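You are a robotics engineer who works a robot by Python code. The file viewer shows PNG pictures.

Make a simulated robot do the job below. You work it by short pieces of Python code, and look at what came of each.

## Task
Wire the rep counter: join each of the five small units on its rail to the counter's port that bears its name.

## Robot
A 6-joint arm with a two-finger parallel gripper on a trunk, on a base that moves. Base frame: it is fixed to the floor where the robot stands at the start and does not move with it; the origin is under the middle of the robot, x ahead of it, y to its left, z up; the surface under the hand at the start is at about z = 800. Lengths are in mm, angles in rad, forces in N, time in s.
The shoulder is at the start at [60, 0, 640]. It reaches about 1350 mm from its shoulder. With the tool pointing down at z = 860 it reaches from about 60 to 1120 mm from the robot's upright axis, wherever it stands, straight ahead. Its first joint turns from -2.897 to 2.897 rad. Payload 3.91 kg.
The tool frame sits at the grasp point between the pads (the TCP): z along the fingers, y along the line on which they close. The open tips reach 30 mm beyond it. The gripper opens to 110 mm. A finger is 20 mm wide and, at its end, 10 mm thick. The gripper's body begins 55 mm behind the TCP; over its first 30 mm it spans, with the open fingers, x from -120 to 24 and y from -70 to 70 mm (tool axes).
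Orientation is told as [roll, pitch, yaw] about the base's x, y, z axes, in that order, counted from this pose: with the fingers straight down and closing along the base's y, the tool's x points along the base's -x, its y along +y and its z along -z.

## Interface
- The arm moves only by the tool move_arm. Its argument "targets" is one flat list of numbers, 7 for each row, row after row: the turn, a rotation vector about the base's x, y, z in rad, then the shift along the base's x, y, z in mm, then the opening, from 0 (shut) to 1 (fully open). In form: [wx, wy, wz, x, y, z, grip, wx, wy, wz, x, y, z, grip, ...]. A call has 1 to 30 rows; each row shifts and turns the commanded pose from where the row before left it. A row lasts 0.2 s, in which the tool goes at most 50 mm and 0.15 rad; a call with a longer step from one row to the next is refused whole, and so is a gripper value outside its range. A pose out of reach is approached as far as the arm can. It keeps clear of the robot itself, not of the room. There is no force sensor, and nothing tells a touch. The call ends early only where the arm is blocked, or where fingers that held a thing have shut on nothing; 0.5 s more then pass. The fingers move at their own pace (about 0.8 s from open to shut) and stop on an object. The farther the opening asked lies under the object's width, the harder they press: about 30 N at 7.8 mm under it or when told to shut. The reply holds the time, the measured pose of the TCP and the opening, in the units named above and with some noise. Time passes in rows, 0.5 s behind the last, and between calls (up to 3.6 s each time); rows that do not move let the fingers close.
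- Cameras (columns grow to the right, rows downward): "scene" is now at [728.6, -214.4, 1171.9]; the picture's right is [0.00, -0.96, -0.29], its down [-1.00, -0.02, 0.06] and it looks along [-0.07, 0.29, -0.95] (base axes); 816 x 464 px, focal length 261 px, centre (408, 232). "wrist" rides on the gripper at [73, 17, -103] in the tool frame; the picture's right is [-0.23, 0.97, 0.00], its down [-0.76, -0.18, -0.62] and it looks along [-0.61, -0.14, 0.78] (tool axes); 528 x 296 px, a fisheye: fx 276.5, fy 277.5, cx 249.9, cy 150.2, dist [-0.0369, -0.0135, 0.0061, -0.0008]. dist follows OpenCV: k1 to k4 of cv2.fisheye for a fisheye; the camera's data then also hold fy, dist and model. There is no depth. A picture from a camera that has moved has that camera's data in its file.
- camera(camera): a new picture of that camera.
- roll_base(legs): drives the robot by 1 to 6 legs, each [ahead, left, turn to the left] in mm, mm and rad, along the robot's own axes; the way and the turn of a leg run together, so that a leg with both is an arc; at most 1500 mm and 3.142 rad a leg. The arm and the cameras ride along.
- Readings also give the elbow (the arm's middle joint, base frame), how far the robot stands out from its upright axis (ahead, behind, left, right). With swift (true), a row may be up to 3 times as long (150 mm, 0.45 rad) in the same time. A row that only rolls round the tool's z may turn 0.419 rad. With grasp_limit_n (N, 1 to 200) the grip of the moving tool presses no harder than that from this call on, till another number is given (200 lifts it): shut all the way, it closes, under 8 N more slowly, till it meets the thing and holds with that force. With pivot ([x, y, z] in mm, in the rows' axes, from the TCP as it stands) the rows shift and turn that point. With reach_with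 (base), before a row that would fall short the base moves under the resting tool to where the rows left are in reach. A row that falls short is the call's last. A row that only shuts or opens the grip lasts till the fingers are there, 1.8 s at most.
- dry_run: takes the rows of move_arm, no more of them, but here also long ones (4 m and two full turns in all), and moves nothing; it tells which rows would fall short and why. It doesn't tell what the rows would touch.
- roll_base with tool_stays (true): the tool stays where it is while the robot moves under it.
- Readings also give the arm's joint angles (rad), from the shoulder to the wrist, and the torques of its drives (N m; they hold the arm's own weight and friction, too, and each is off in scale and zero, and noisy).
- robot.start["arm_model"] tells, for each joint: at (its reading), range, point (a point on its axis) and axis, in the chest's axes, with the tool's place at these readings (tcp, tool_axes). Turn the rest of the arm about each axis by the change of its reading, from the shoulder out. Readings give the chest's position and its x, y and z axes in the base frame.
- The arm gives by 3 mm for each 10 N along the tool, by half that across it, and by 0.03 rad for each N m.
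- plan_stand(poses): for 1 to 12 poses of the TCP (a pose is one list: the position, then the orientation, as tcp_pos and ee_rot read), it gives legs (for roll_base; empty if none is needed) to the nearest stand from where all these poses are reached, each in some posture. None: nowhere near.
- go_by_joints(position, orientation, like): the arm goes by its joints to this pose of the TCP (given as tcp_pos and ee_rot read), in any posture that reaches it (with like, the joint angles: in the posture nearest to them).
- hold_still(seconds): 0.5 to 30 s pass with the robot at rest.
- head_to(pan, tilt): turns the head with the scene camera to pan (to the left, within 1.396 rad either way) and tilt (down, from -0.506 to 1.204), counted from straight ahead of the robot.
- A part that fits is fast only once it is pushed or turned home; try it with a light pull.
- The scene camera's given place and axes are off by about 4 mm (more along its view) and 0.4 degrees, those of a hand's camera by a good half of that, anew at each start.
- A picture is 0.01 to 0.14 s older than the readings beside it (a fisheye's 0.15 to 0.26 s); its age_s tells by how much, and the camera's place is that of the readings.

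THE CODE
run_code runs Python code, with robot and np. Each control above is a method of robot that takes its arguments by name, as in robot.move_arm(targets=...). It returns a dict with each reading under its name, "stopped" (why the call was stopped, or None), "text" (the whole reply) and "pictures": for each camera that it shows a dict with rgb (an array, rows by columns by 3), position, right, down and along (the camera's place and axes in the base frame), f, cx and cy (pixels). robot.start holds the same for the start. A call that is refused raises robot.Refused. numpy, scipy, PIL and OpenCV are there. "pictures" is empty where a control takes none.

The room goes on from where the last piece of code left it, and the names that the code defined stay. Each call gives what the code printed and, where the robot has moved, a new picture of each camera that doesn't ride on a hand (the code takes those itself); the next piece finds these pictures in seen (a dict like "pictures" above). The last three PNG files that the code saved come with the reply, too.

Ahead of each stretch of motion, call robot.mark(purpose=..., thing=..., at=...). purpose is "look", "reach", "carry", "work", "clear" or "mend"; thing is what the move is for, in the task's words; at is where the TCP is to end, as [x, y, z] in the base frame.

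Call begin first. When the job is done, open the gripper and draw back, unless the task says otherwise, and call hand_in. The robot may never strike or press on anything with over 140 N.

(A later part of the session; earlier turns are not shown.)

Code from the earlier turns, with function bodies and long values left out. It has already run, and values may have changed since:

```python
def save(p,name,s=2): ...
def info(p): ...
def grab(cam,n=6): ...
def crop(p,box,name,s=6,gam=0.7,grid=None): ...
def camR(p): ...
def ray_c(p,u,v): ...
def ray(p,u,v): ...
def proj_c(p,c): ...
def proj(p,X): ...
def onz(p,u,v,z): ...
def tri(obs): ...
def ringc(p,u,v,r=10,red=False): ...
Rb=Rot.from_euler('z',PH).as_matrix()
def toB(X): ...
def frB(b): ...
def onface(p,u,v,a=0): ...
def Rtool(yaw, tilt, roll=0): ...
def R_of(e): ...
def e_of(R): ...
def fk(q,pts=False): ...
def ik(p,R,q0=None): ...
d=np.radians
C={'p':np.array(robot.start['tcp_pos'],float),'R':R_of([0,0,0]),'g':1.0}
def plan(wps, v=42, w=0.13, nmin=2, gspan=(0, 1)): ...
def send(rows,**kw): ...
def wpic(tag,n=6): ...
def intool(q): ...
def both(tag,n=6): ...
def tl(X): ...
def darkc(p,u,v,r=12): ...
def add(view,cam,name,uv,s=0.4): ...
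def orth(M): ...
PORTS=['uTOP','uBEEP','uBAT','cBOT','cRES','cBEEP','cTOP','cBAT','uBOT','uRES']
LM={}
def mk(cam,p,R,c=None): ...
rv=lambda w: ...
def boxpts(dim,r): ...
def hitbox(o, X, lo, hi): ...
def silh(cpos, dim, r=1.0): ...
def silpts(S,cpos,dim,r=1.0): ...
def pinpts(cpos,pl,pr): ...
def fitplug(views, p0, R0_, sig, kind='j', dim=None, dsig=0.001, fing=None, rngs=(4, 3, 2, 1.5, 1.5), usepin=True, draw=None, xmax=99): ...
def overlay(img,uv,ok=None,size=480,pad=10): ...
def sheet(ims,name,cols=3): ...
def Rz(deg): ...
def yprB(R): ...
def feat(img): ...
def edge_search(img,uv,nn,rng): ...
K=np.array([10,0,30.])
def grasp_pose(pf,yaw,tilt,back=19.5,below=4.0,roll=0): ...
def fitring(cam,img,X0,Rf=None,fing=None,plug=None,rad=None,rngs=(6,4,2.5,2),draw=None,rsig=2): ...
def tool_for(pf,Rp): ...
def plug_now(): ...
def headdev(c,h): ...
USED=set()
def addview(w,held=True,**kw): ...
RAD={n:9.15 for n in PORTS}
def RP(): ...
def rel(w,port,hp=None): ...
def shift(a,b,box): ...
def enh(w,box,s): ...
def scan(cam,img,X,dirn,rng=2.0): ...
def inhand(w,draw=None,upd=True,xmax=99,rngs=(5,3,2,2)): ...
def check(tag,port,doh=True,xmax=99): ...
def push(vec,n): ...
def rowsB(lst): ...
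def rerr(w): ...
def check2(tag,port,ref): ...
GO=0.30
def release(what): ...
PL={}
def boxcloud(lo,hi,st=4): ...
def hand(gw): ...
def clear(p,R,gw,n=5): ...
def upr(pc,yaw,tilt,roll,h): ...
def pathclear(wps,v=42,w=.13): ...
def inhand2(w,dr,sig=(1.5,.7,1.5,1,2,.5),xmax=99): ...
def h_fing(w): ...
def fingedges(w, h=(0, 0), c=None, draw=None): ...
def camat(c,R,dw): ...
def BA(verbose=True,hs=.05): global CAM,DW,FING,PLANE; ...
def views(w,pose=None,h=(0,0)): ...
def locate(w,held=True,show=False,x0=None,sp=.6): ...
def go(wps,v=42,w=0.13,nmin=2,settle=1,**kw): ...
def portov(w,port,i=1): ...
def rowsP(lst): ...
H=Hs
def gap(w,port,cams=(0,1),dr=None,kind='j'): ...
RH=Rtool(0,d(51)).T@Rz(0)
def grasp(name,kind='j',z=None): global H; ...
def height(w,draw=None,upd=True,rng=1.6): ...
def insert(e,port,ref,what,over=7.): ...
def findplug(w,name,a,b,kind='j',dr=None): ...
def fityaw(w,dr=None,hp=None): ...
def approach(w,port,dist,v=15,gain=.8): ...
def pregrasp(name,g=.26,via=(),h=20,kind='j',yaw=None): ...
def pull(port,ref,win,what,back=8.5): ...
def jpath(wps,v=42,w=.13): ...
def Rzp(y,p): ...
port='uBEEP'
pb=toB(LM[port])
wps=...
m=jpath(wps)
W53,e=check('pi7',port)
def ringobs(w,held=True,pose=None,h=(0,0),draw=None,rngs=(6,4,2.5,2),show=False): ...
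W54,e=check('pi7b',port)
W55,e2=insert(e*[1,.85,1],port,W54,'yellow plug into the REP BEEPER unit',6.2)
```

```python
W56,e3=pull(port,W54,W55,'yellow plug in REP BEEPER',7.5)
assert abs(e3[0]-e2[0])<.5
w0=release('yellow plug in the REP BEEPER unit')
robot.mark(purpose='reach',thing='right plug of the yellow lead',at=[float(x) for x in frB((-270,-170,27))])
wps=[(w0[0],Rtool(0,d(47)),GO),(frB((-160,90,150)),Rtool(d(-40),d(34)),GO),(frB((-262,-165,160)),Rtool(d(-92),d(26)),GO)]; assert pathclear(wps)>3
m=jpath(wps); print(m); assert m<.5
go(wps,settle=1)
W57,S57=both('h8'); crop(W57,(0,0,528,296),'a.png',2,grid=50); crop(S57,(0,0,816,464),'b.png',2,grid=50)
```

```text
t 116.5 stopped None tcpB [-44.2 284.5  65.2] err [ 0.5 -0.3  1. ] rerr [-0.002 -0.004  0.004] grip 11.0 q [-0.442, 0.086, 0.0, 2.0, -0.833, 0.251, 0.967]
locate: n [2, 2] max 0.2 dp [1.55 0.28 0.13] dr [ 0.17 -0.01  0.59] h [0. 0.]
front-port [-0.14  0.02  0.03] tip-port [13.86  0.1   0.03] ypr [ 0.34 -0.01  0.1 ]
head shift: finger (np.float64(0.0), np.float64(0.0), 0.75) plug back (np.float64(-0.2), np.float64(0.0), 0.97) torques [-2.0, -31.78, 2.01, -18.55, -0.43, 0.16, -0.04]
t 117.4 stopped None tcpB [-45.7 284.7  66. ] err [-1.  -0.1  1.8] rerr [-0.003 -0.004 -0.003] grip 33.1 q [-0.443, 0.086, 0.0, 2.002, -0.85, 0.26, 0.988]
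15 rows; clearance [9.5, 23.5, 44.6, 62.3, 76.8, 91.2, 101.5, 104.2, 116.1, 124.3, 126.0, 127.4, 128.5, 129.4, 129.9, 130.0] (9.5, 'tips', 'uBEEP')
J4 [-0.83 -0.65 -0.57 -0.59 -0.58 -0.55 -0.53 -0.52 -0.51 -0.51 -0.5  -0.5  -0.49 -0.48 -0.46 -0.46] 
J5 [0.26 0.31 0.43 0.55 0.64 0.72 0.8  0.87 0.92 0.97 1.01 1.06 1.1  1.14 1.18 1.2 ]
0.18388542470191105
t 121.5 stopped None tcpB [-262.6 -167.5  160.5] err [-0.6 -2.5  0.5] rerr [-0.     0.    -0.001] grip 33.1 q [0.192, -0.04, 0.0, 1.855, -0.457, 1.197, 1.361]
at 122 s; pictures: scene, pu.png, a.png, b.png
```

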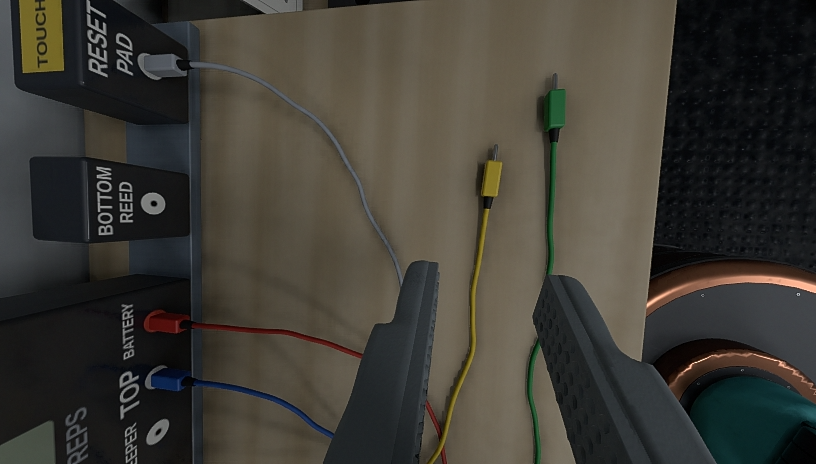

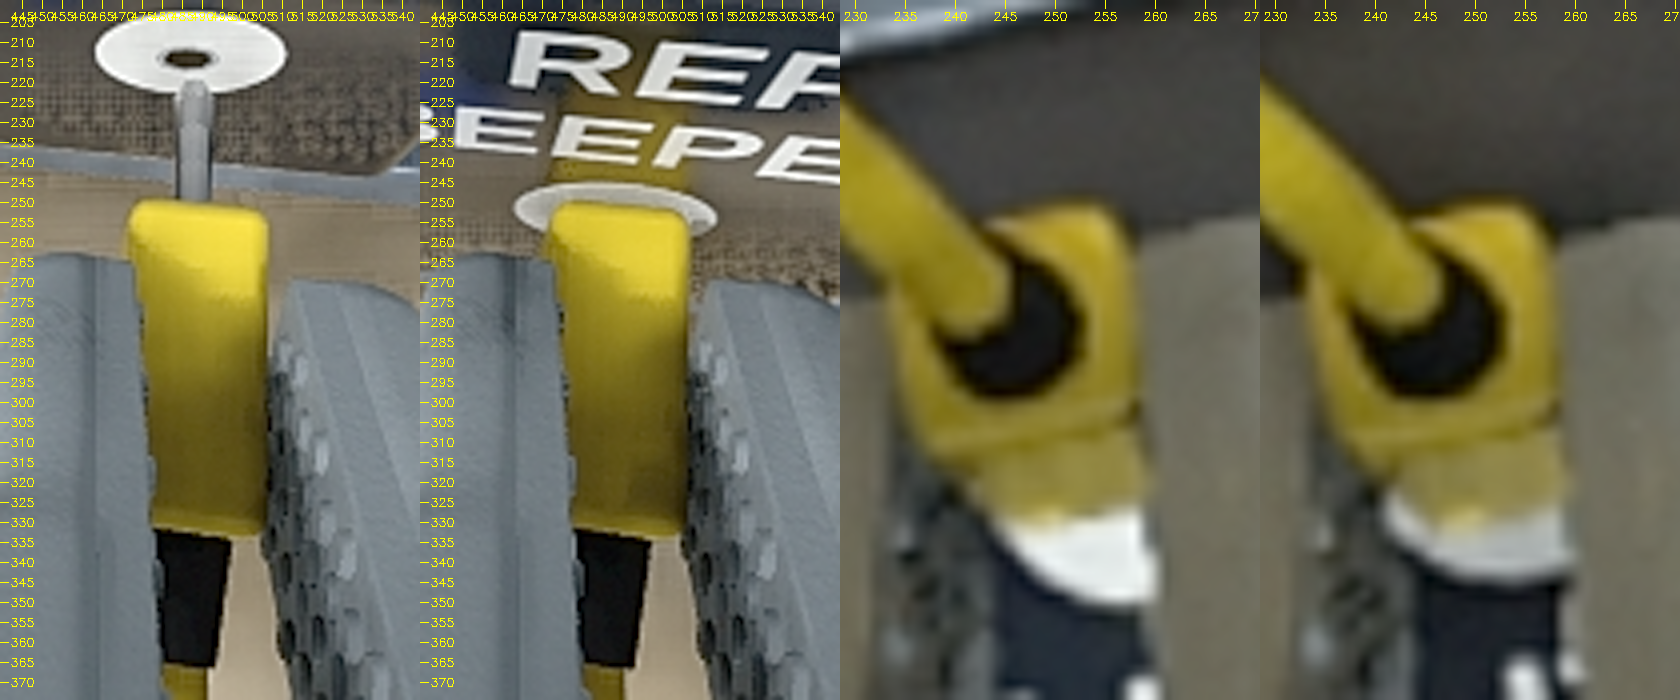

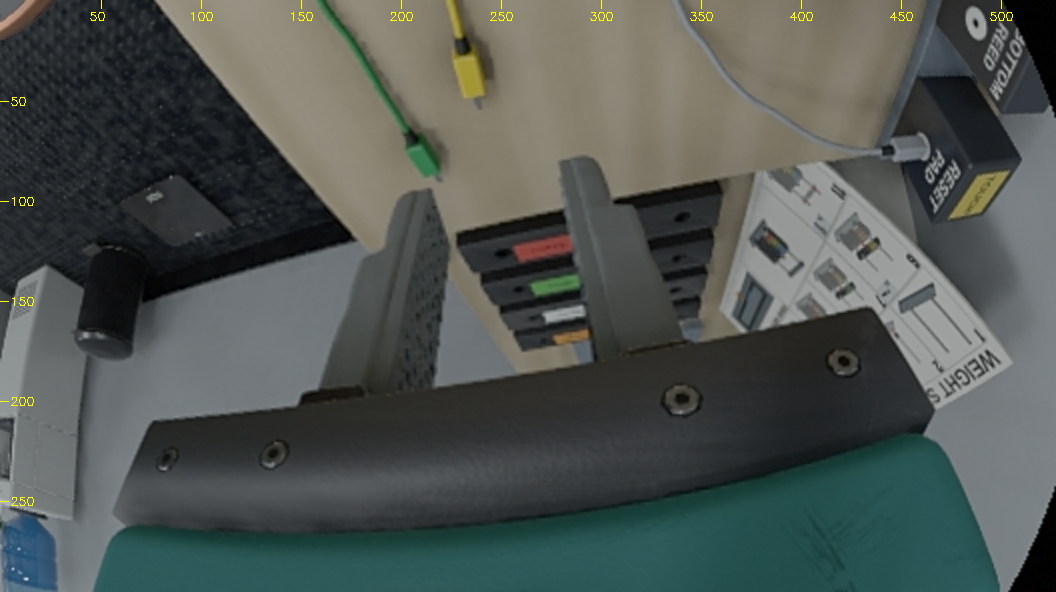

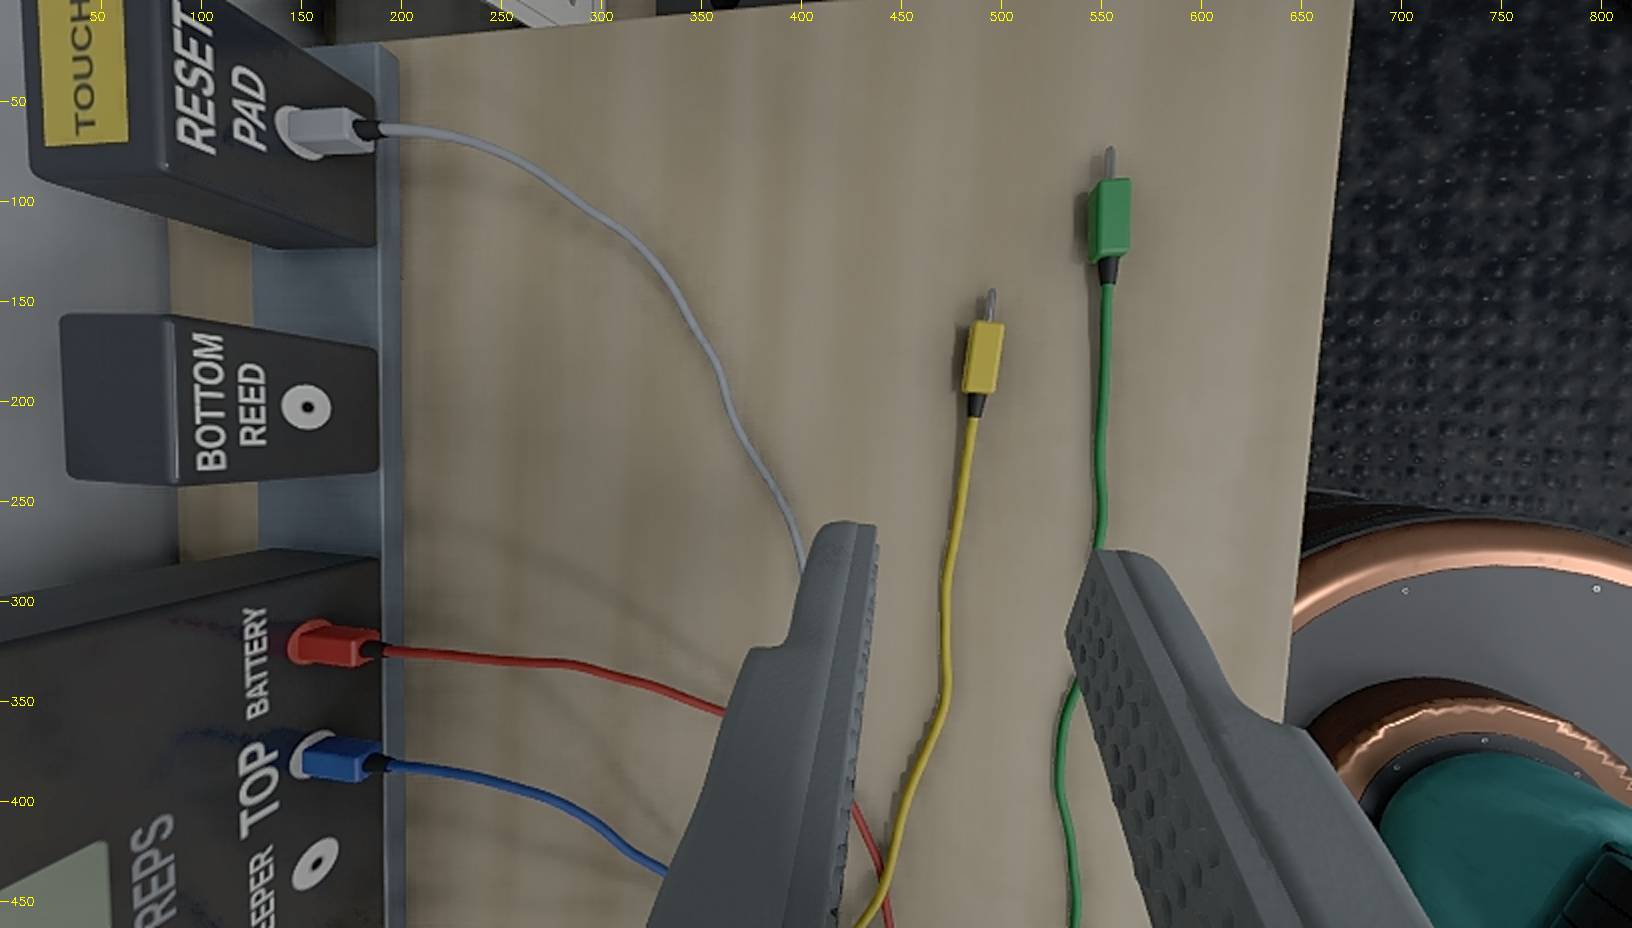

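```python
findplug(W57,'yellowR',(493.5,161),(489.5,196)); findplug(W57,'greenR',(555,91),(554.5,129))
W58=pregrasp('yellowR'); assert W58['ok']
PL['yellowR']=(PL['yellowR'][0]-PL['yellowR'][1][:,0]*.3,PL['yellowR'][1])
W59=grasp('yellowR',z=max(804.4,PL['yellowR'][0][2])); print(W59['read']['grip_width'])
```

```text
yellowR [-281.015 -249.477    4.931] [-94.097   0.017  -0.007] {'n': [107, 104], 'rms': 0.31, 'x': array([-0.23, -0.14,  0.63, -0.01,  0.02, -1.39, -0.05, -0.  ,  0.01])}
greenR [-322.622 -302.613    4.42 ] [-86.706   0.118   0.062] {'n': [112, 96], 'rms': 0.35, 'x': array([-0.76,  0.53,  0.12,  0.06,  0.12, -0.37, -0.08, -0.05,  0.03])}
5 rows; clearance [130.0, 115.7, 87.6, 59.8, 32.4, 21.6] (21.6, 'tips', 'table')
t 123.5 stopped None tcpB [-279.2 -212.7   46.7] err [-0.8  0.3 -0.3] rerr [ 0.    -0.     0.001] grip 30.1 q [0.159, 0.024, 0.0, 2.11, -1.065, 1.025, 1.892]
yellowR [-280.955 -250.925    6.088] [-94.742  -0.083  -0.153] {'n': [112, 86], 'rms': 0.48, 'x': array([ 1.44,  0.16,  1.16, -0.15, -0.08, -0.64,  0.  , -0.11, -0.1 ])}
t 125.0 stopped None tcpB [-278.8 -214.6   29.2] err [-0.8 -0.4  0.4] rerr [0.002 0.002 0.001] grip 11.0 q [0.162, 0.044, 0.0, 2.124, -1.077, 1.014, 1.925]
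inhand [-4.67 -0.05 41.92] back/side/below [18.5  -0.05  3.9 ] {'n': [60], 'rms': 0.33, 'x': array([-1.2 , -0.05, -0.  ,  0.  ,  0.  ,  0.02,  0.  , -0.03,  0.02])}
height: front (-1.52, 0.6) (-2.1, 0.72) back (-1.15, 0.77) relief (-0.6, 0.92) dz -1.2
inhand [-4.02 -0.23 43.02] back/side/below [18.94 -0.23  2.7 ] {'n': [62], 'rms': 0.33, 'x': array([ 0.44, -0.19, -0.  ,  0.  ,  0.  ,  0.03, -0.32,  0.04, -0.01])}
11.0
at 125 s; pictures: scene, c.png, a.png, b.png
```

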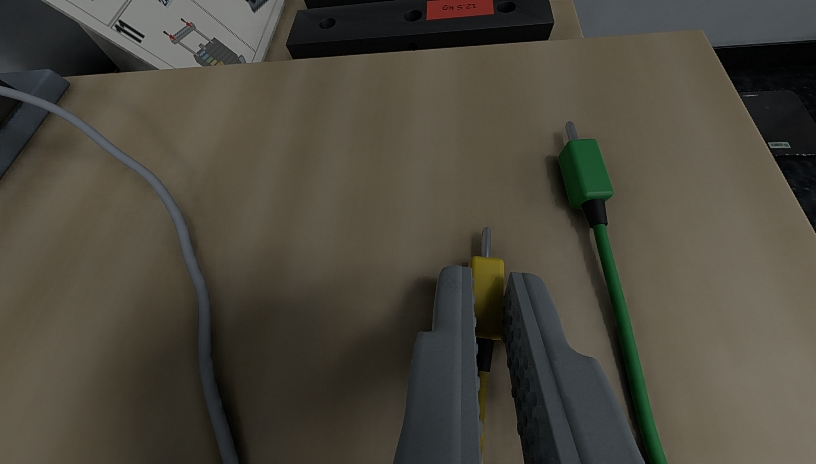

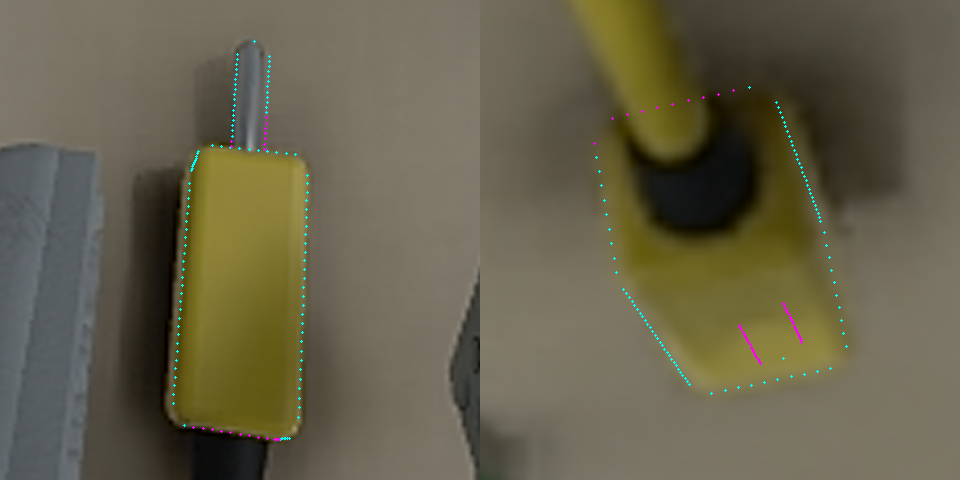

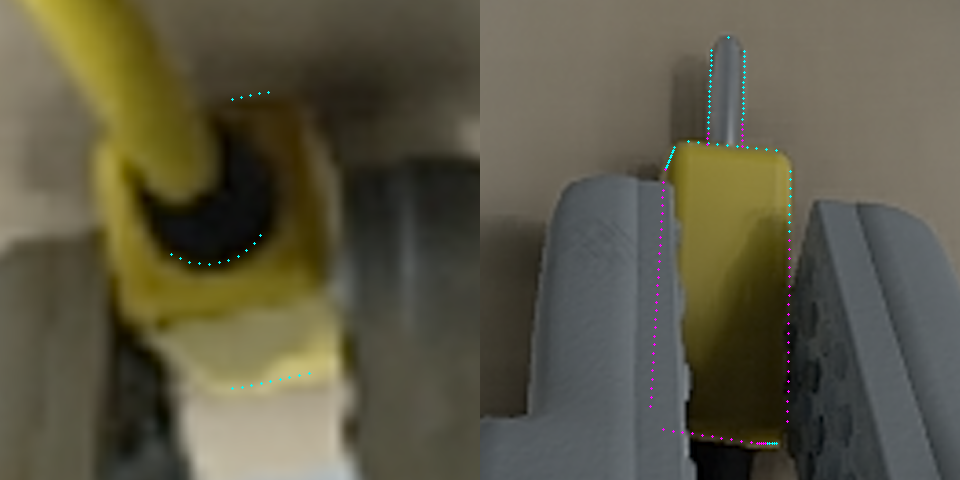

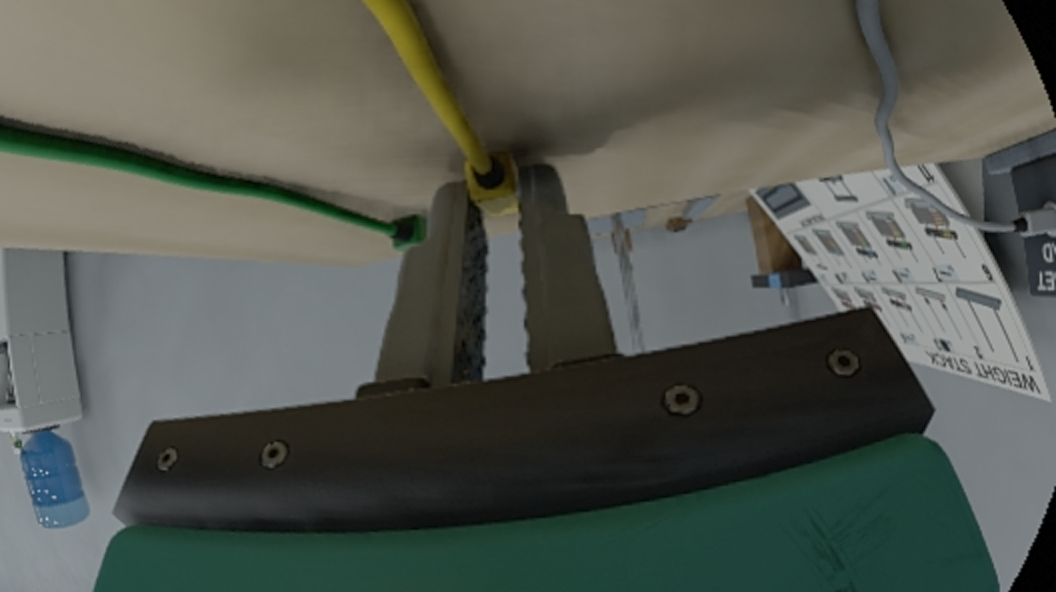

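```python
port='cBEEP'; pb=toB(LM[port]); H['p']=K+RH@[18.9,0,2.95]
robot.mark(purpose='carry',thing='yellow plug to the counter port BEEPER',at=[float(x) for x in tool_for(LM[port],RP())[0]])
wps=[(*tool_for(frB((-275,-240,38)),Rzp(-88,2)),0),(*tool_for(frB((-195,-105,72)),Rzp(-44,9)),0),(*tool_for(frB((-100,pb[1]-8,66)),Rzp(-4,7)),0),(*tool_for(LM[port]+RP()@[-40,0,0],RP()),0)]
assert pathclear(wps)>0
m=jpath(wps); print(m); assert m<.5
go(wps,settle=3)
W60,e=check('pi8',port); fityaw(W60);
```

```text
15 rows; clearance [3.5, 24.3, 43.4, 53.6, 61.5, 67.4, 71.3, 73.1, 73.3, 73.0, 72.2, 71.0, 69.1, 66.6, 50.7, 41.7] (3.5, 'tips', 'table')
J4 [-1.08 -1.05 -1.01 -0.98 -0.93 -0.87 -0.79 -0.7  -0.6  -0.49 -0.33 -0.13  0.11  0.36  0.67  0.87] 
J5 [1.02 0.99 0.92 0.85 0.79 0.73 0.67 0.61 0.55 0.48 0.43 0.39 0.38 0.39 0.29 0.26]
0.33972344096906504
t 128.7 stopped None tcpB [-81.3  -4.9  67.6] err [-0.4 -0.2  0.6] rerr [-0.002  0.001 -0.   ] grip 11.0 q [0.059, 0.028, 0.0, 2.063, 0.855, 0.265, -1.004]
locate: n [3, 2] max 2.1 dp [ 0.77  1.24 -0.96] dr [ 0.04  0.05 -0.07] h [0.04 0.03]
height: front (-0.38, 0.83) (-0.35, 0.83) back (-0.25, 0.94) relief (0.2, 0.95) dz -0.2
inhand [-3.92 -0.34 42.82] back/side/below [18.73 -0.34  2.75] {'n': [63], 'rms': 0.27, 'x': array([-0.17, -0.34, -0.  , -0.  ,  0.  ,  0.01, -0.25, -0.08, -0.03])}
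front-port [-39.42   0.88  -1.18] tip-port [-25.42   0.87  -1.19] ypr [-0.04  0.03  0.02]
pi8 yaw 0.15 [18.73 -0.34  2.75] 0.31
at 129 s; pictures: scene, a.png, b.png
```

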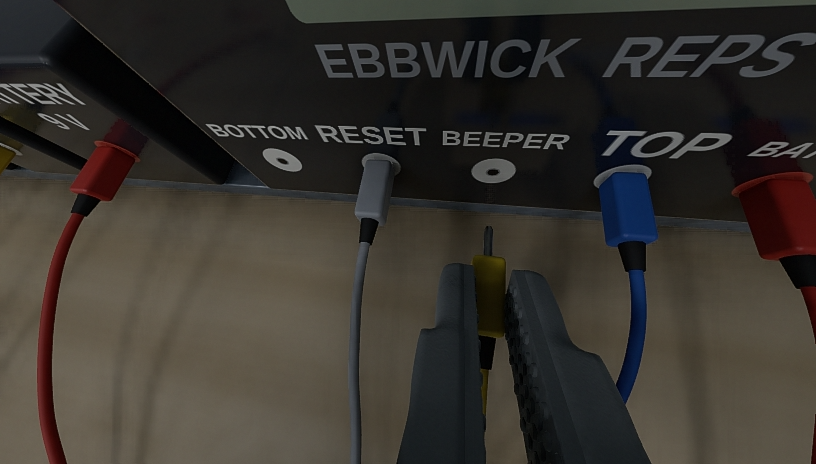

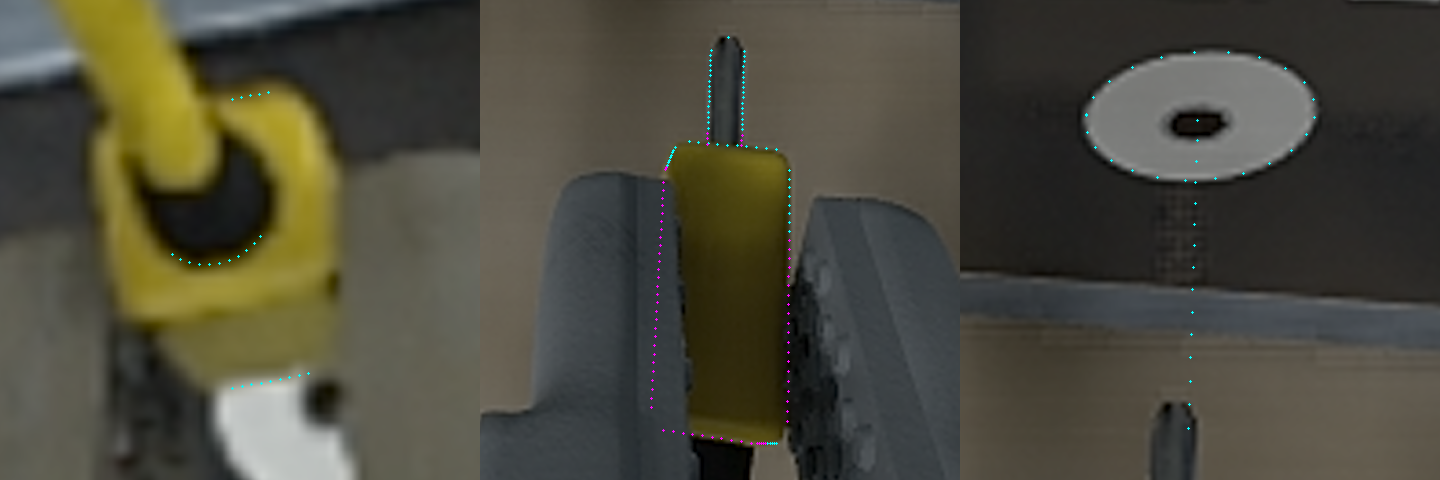

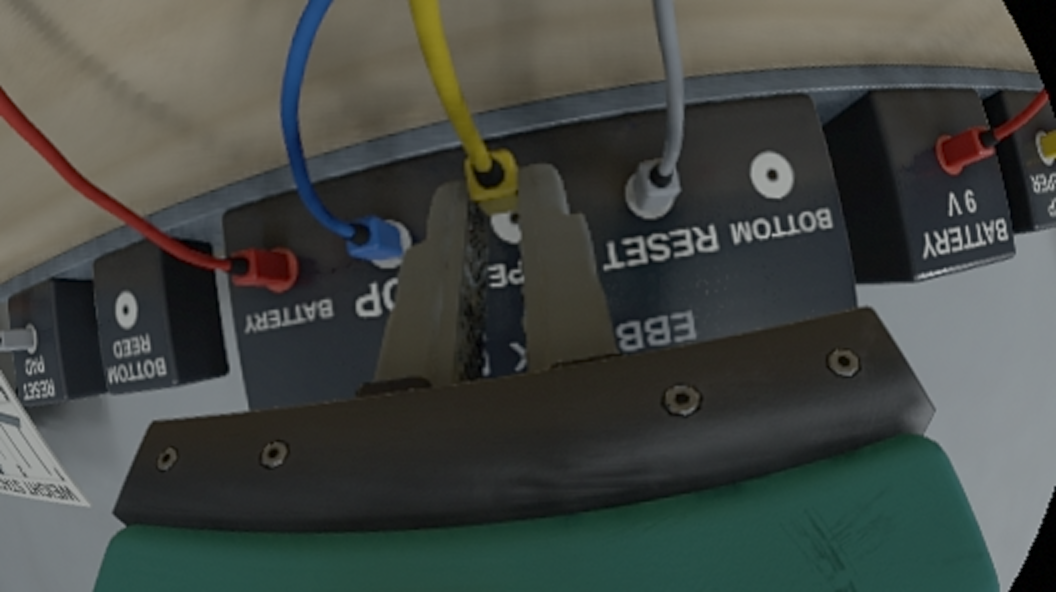

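```python
approach(W60,port,17,gain=.6)
W61,e=check('pi8b',port); assert np.abs(e[1:]).max()<1.1 and abs(e[0]+17)<1.2
W62,e2=insert(e,port,W61,'yellow plug into the counter port BEEPER',6.3); print(W61['read']['joint torques'])
```

```text
t 130.0 stopped None tcpB [-59.3  -3.7  68.2] err [-1.2  1.3  0.4] rerr [-0.003  0.001 -0.001] grip 11.0 q [0.049, 0.059, 0.0, 2.025, 0.819, 0.264, -0.96]
locate: n [3, 3] max 1.3 dp [-0.36  1.78 -0.91] dr [ 0.07  0.06 -0.03] h [ 0.05 -0.03]
height: front (0.05, 0.83) (0.05, 0.83) back (0.05, 0.93) relief (0.45, 0.95) dz 0.15
inhand [-4.02 -0.22 42.71] back/side/below [18.71 -0.22  2.9 ] {'n': [59], 'rms': 0.35, 'x': array([-0.02,  0.12, -0.  ,  0.  ,  0.  ,  0.02, -0.26, -0.14, -0.03])}
front-port [-17.84   1.17  -0.19] tip-port [-3.84  1.17 -0.2 ] ypr [-0.02  0.03  0.04]
Traceback (most recent call last):
  File "code74", line 3, in <module>
    W61,e=check('pi8b',port); assert np.abs(e[1:]).max()<1.1 and abs(e[0]+17)<1.2
                                     ^^^^^^^^^^^^^^^^^^^^^^^^^^^^^^^^^^^^^^^^^^^^
AssertionError
at 130 s; pictures: scene, a.png, b.png
```

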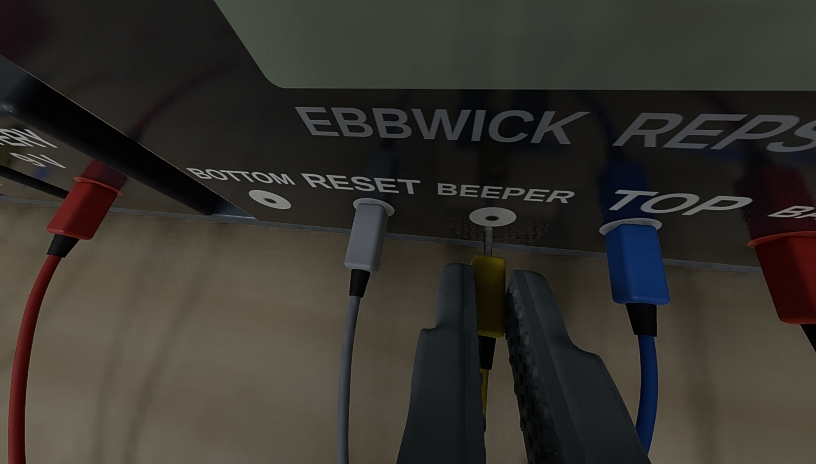

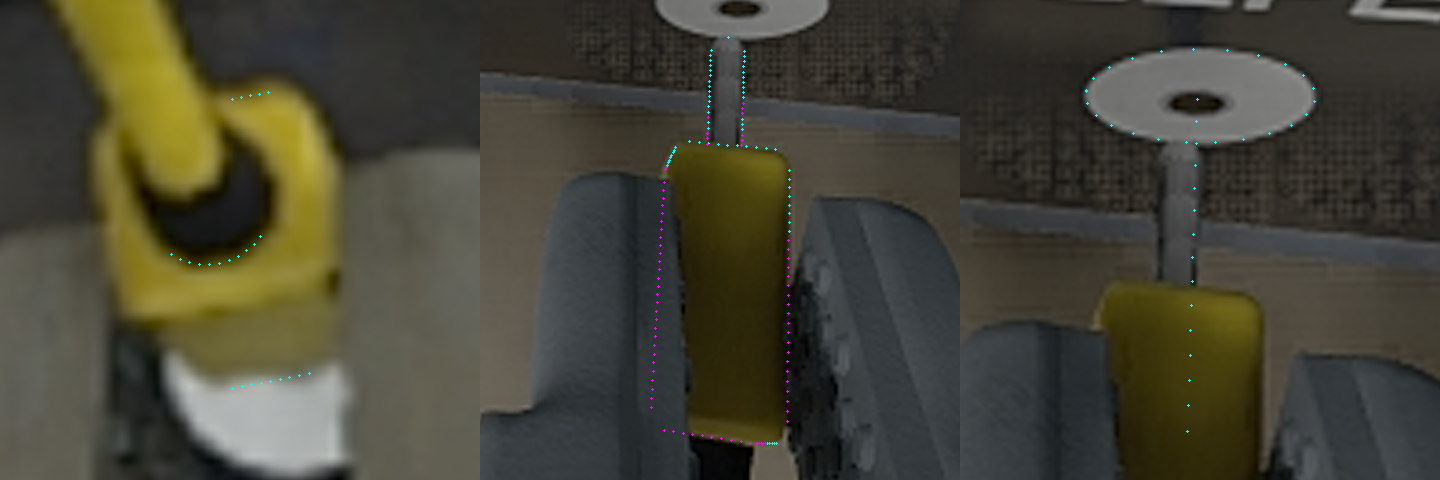

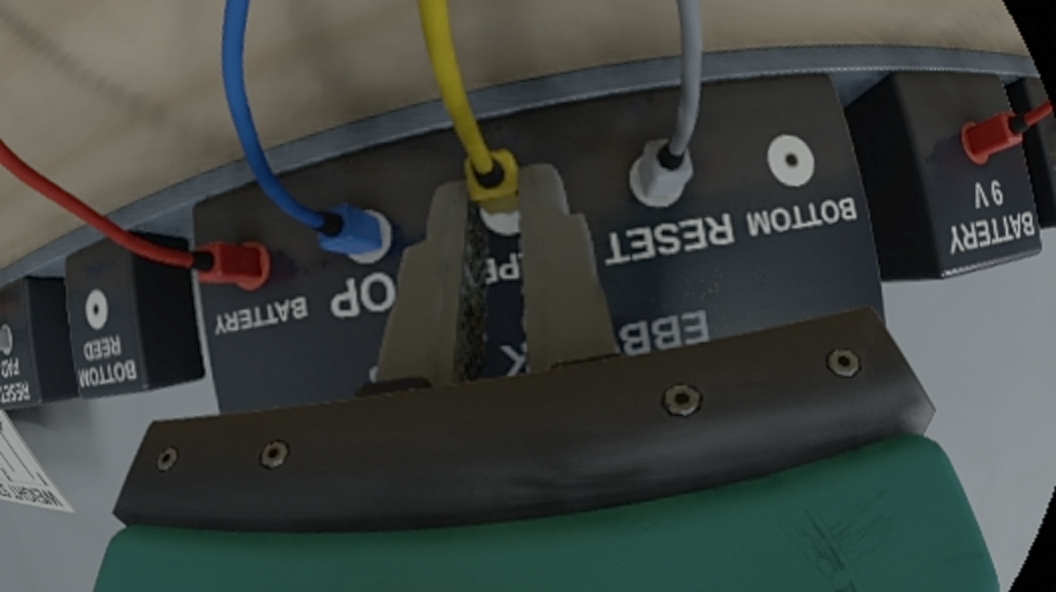

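```python
robot.mark(purpose='work',thing='yellow plug into the counter port BEEPER',at=[float(x) for x in C['p']-RP()@e])
send(rowsB([(1.8,-1.17,.4),(2.5,0,0),(2.5,0,0),(2,0,0),(0,0,0)])); USED.add(port)
W62a,e1=check2('in_a',port,W61); assert e1[0]>-12
send(rowsB([(4,0,0),(5,0,0),(4,0,0),(2.4,0,0),(0,0,0),(0,0,0)]))
W62,e2=check2('in_b',port,W61); print(W61['read']['joint torques'])
```

```text
t 131.2 stopped None tcpB [-51.2  -3.8  69.8] err [-1.9  2.3  1.6] rerr [-0.     0.006  0.005] grip 11.0 q [0.051, 0.072, 0.0, 2.007, 0.799, 0.271, -0.941]
locate: n [3, 3] max 2.9 dp [-1.88  1.87 -0.71] dr [0.15 0.07 0.03] h [0.16 0.01]
front-port [-10.56   0.14   0.4 ] tip-port [3.44 0.14 0.39] ypr [0.02 0.04 0.08]
head shift: finger (np.float64(0.0), np.float64(0.0), 0.89) plug back (np.float64(0.0), np.float64(0.0), 0.99) torques [-4.31, -30.7, 3.11, -23.02, 0.48, -1.24, -0.2]
t 132.4 stopped None tcpB [-42.2  -5.3  69. ] err [-8.3  0.8  0.8] rerr [-0.     0.015  0.003] grip 11.0 q [0.045, 0.093, 0.0, 1.983, 0.749, 0.279, -0.89]
locate: n [3, 3] max 1.2 dp [-6.83  1.48 -0.67] dr [0.25 0.02 0.27] h [ 0.01 -0.02]
front-port [-0.1  -0.12  0.46] tip-port [13.9  -0.08  0.45] ypr [0.16 0.01 0.14]
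head shift: finger (np.float64(0.0), np.float64(0.0), 0.87) plug back (np.float64(0.2), np.float64(0.2), 0.98) torques [-5.5, -26.82, 2.5, -30.12, 0.74, -3.05, -0.12]
[-3.67, -30.48, 2.87, -20.86, 0.27, -0.51, -0.19]
at 132 s; pictures: scene, in.png
```

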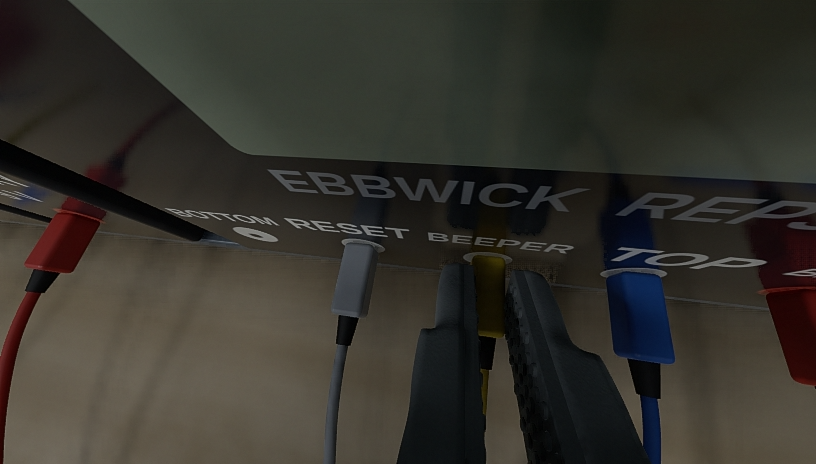

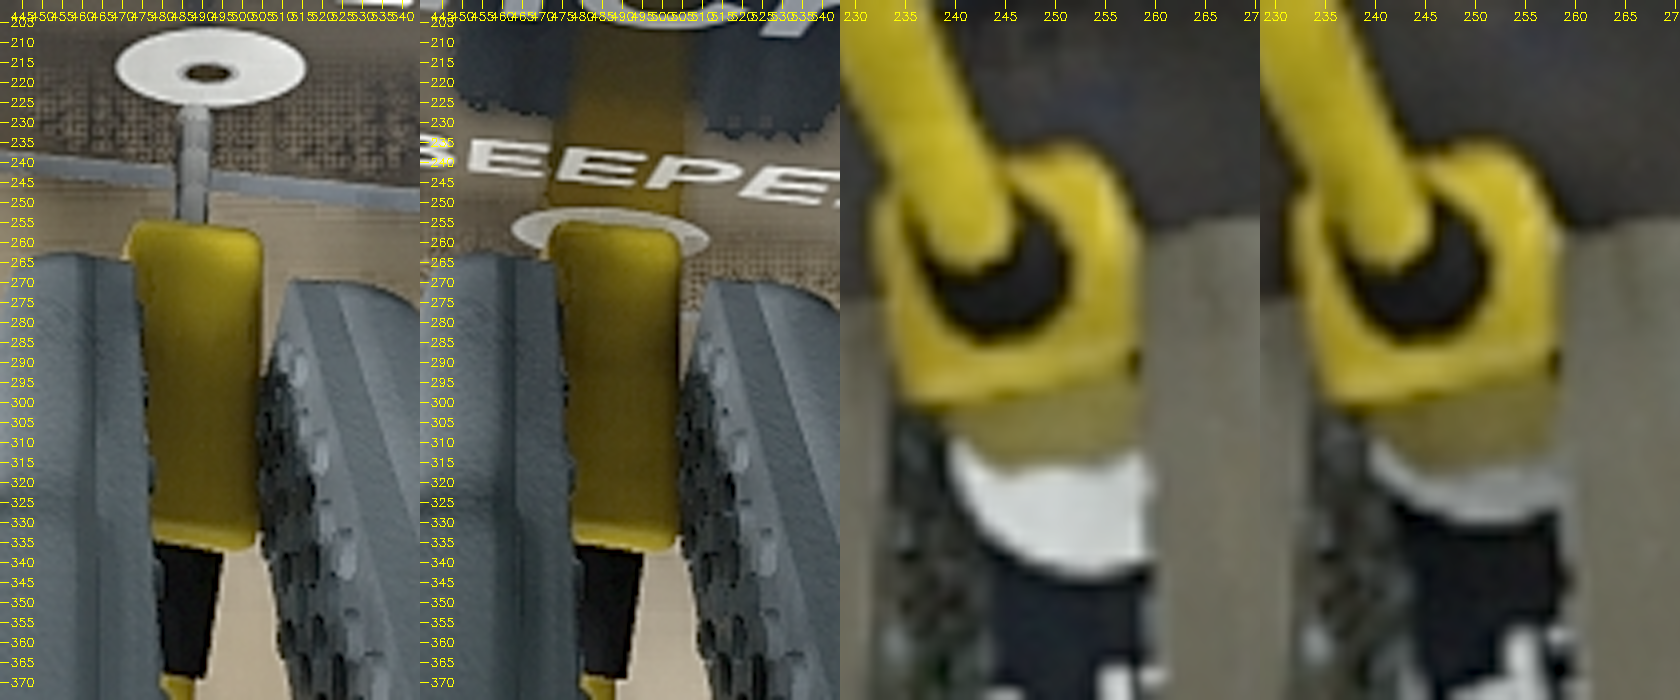

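```python
W63,e3=pull(port,W61,W62,'yellow plug in BEEPER',7.9)
assert abs(e3[0]-e2[0])<.5
w0=release('yellow plug in the counter port BEEPER')
robot.mark(purpose='reach',thing='right plug of the green lead',at=[float(x) for x in frB((-325,-266,27))])
wps=[(w0[0],Rtool(0,d(46)),GO),(frB((-170,-110,135)),Rtool(d(-34),d(36)),GO),(frB((-322,-246,118)),Rtool(d(-86),d(38)),GO)]; assert pathclear(wps)>3
m=jpath(wps); print(m); assert m<.5
go(wps,settle=1)
W64,S64=both('h9'); crop(W64,(0,0,528,296),'a.png',2,grid=50)
```

```text
t 133.5 stopped None tcpB [-42.7  -4.4  68.9] err [-0.9  1.7  0.7] rerr [-0.001 -0.001  0.002] grip 11.0 q [0.047, 0.086, 0.0, 1.993, 0.81, 0.265, -0.949]
locate: n [3, 2] max 0.9 dp [ 1.06  1.54 -0.8 ] dr [0.21 0.01 0.18] h [-0.01 -0.02]
front-port [-0.11 -0.14  0.34] tip-port [13.89 -0.11  0.33] ypr [0.1  0.01 0.12]
head shift: finger (np.float64(0.0), np.float64(0.0), 0.87) plug back (np.float64(0.2), np.float64(0.2), 0.98) torques [-2.63, -31.07, 1.48, -20.05, 0.06, -0.54, -0.26]
t 134.2 stopped None tcpB [-43.8  -5.5  69.1] err [-2.   0.6  0.9] rerr [-0.     0.002  0.003] grip 32.6 q [0.047, 0.084, 0.0, 1.993, 0.81, 0.267, -0.951]
14 rows; clearance [7.1, 18.9, 40.8, 63.7, 79.8, 94.0, 106.0, 106.1, 105.9, 105.2, 103.8, 101.4, 97.6, 92.2, 89.5] (7.1, 'tips', 'counter')
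J4 [ 0.81  0.6   0.33  0.11 -0.04 -0.14 -0.23 -0.32 -0.41 -0.49 -0.55 -0.61 -0.65 -0.69 -0.7 ] 
J5 [0.26 0.33 0.4  0.44 0.5  0.56 0.62 0.66 0.69 0.73 0.77 0.82 0.86 0.91 0.93]
0.30970635676172675
t 137.5 stopped None tcpB [-325.  -245.9  115.9] err [-3.   0.1 -2.1] rerr [0.001 0.002 0.004] grip 32.6 q [0.325, -0.096, 0.0, 2.035, -0.696, 0.922, 1.333]
at 137 s; pictures: scene, pu.png, a.png
```

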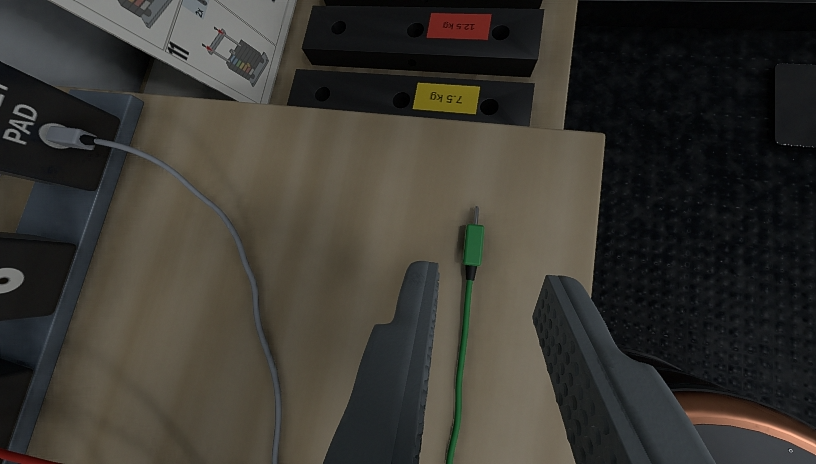

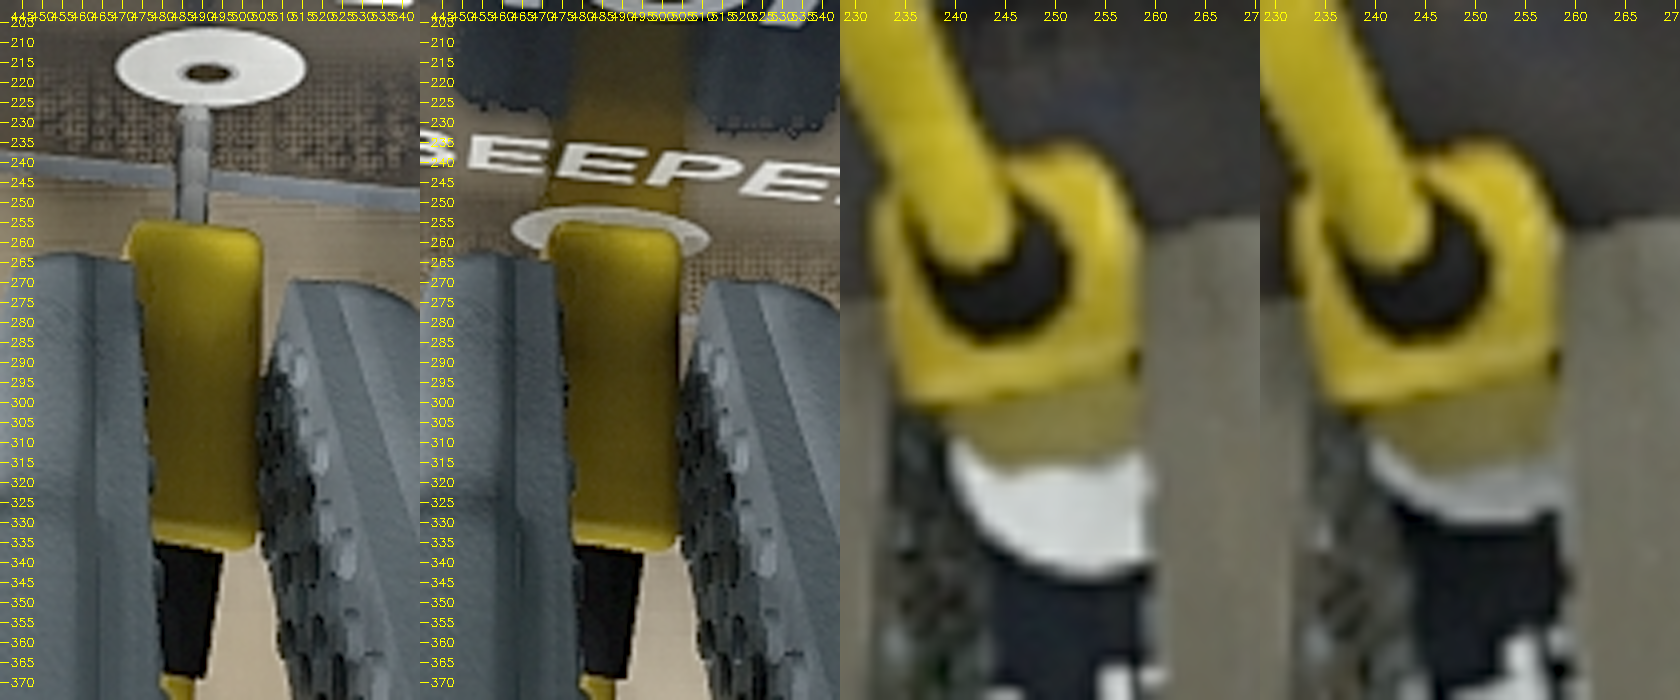

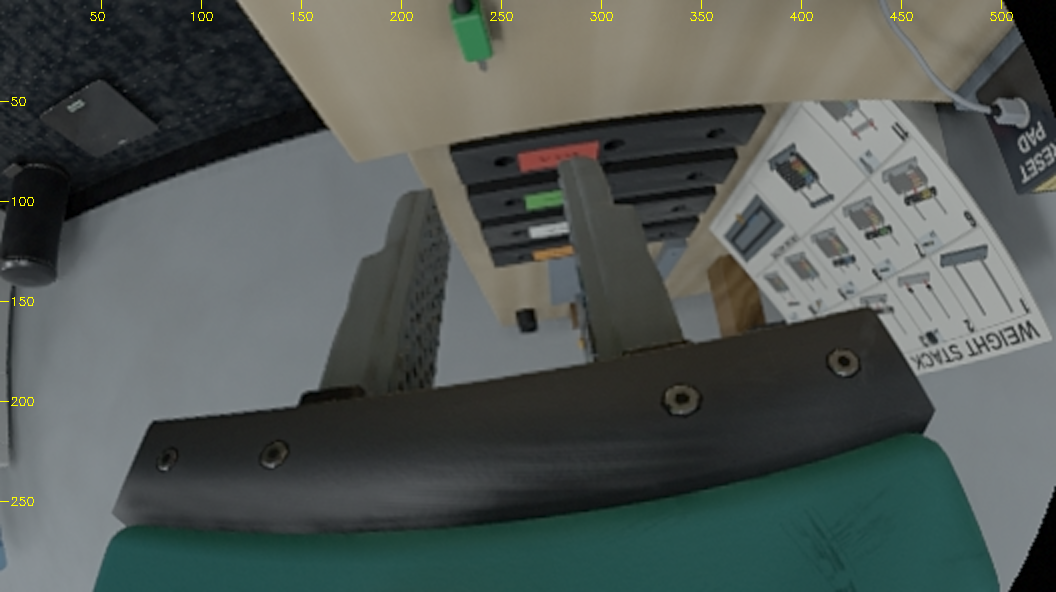

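```python
findplug(W64,'greenR',(475,225),(472,265))
W65=pregrasp('greenR'); assert W65['ok']
PL['greenR']=(PL['greenR'][0]-PL['greenR'][1][:,0]*.5,PL['greenR'][1])
W66=grasp('greenR',z=(804.8+PL['greenR'][0][2])/2); print(W66['read']['grip_width'])
```

```text
greenR [-321.174 -304.088    5.245] [-86.575   0.013   0.036] {'n': [118, 77], 'rms': 0.4, 'x': array([-0.3 ,  0.04,  0.95,  0.04,  0.01, -0.73, -0.02,  0.09,  0.04])}
3 rows; clearance [89.5, 71.5, 35.8, 21.6] (21.6, 'tips', 'table')
t 138.7 stopped None tcpB [-326.4 -269.    46.1] err [-3.  -1.3 -0.9] rerr [-0.004 -0.003  0.002] grip 29.8 q [0.305, -0.037, 0.0, 2.178, -1.141, 0.81, 1.772]
greenR [-321.836 -303.714    5.388] [-86.493  -0.074  -0.271] {'n': [114, 76], 'rms': 0.33, 'x': array([-0.41, -0.64,  0.14, -0.27, -0.07,  0.08, -0.06, -0.26, -0.13])}
t 140.2 stopped None tcpB [-325.1 -267.3   28.8] err [-1.  -0.5  1. ] rerr [-0.004 -0.002 -0.001] grip 11.1 q [0.304, -0.021, 0.0, 2.199, -1.171, 0.799, 1.817]
inhand [-5.31 -0.16 42.7 ] back/side/below [19.5  -0.16  3.9 ] {'n': [65], 'rms': 0.29, 'x': array([-0.2 , -0.17, -0.  , -0.  ,  0.  ,  0.01, -0.28, -0.07, -0.04])}
height: front (1.23, 0.91) (1.25, 0.91) back (0.05, 0.89) relief (0.8, 0.62) dz 0.83
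inhand [-5.79 -0.04 41.99] back/side/below [19.26 -0.04  4.73] {'n': [65], 'rms': 0.33, 'x': array([-0.24,  0.13, -0.  , -0.  , -0.  ,  0.  , -0.4 , -0.14, -0.06])}
11.1
at 140 s; pictures: scene, c.png, a.png, b.png
```

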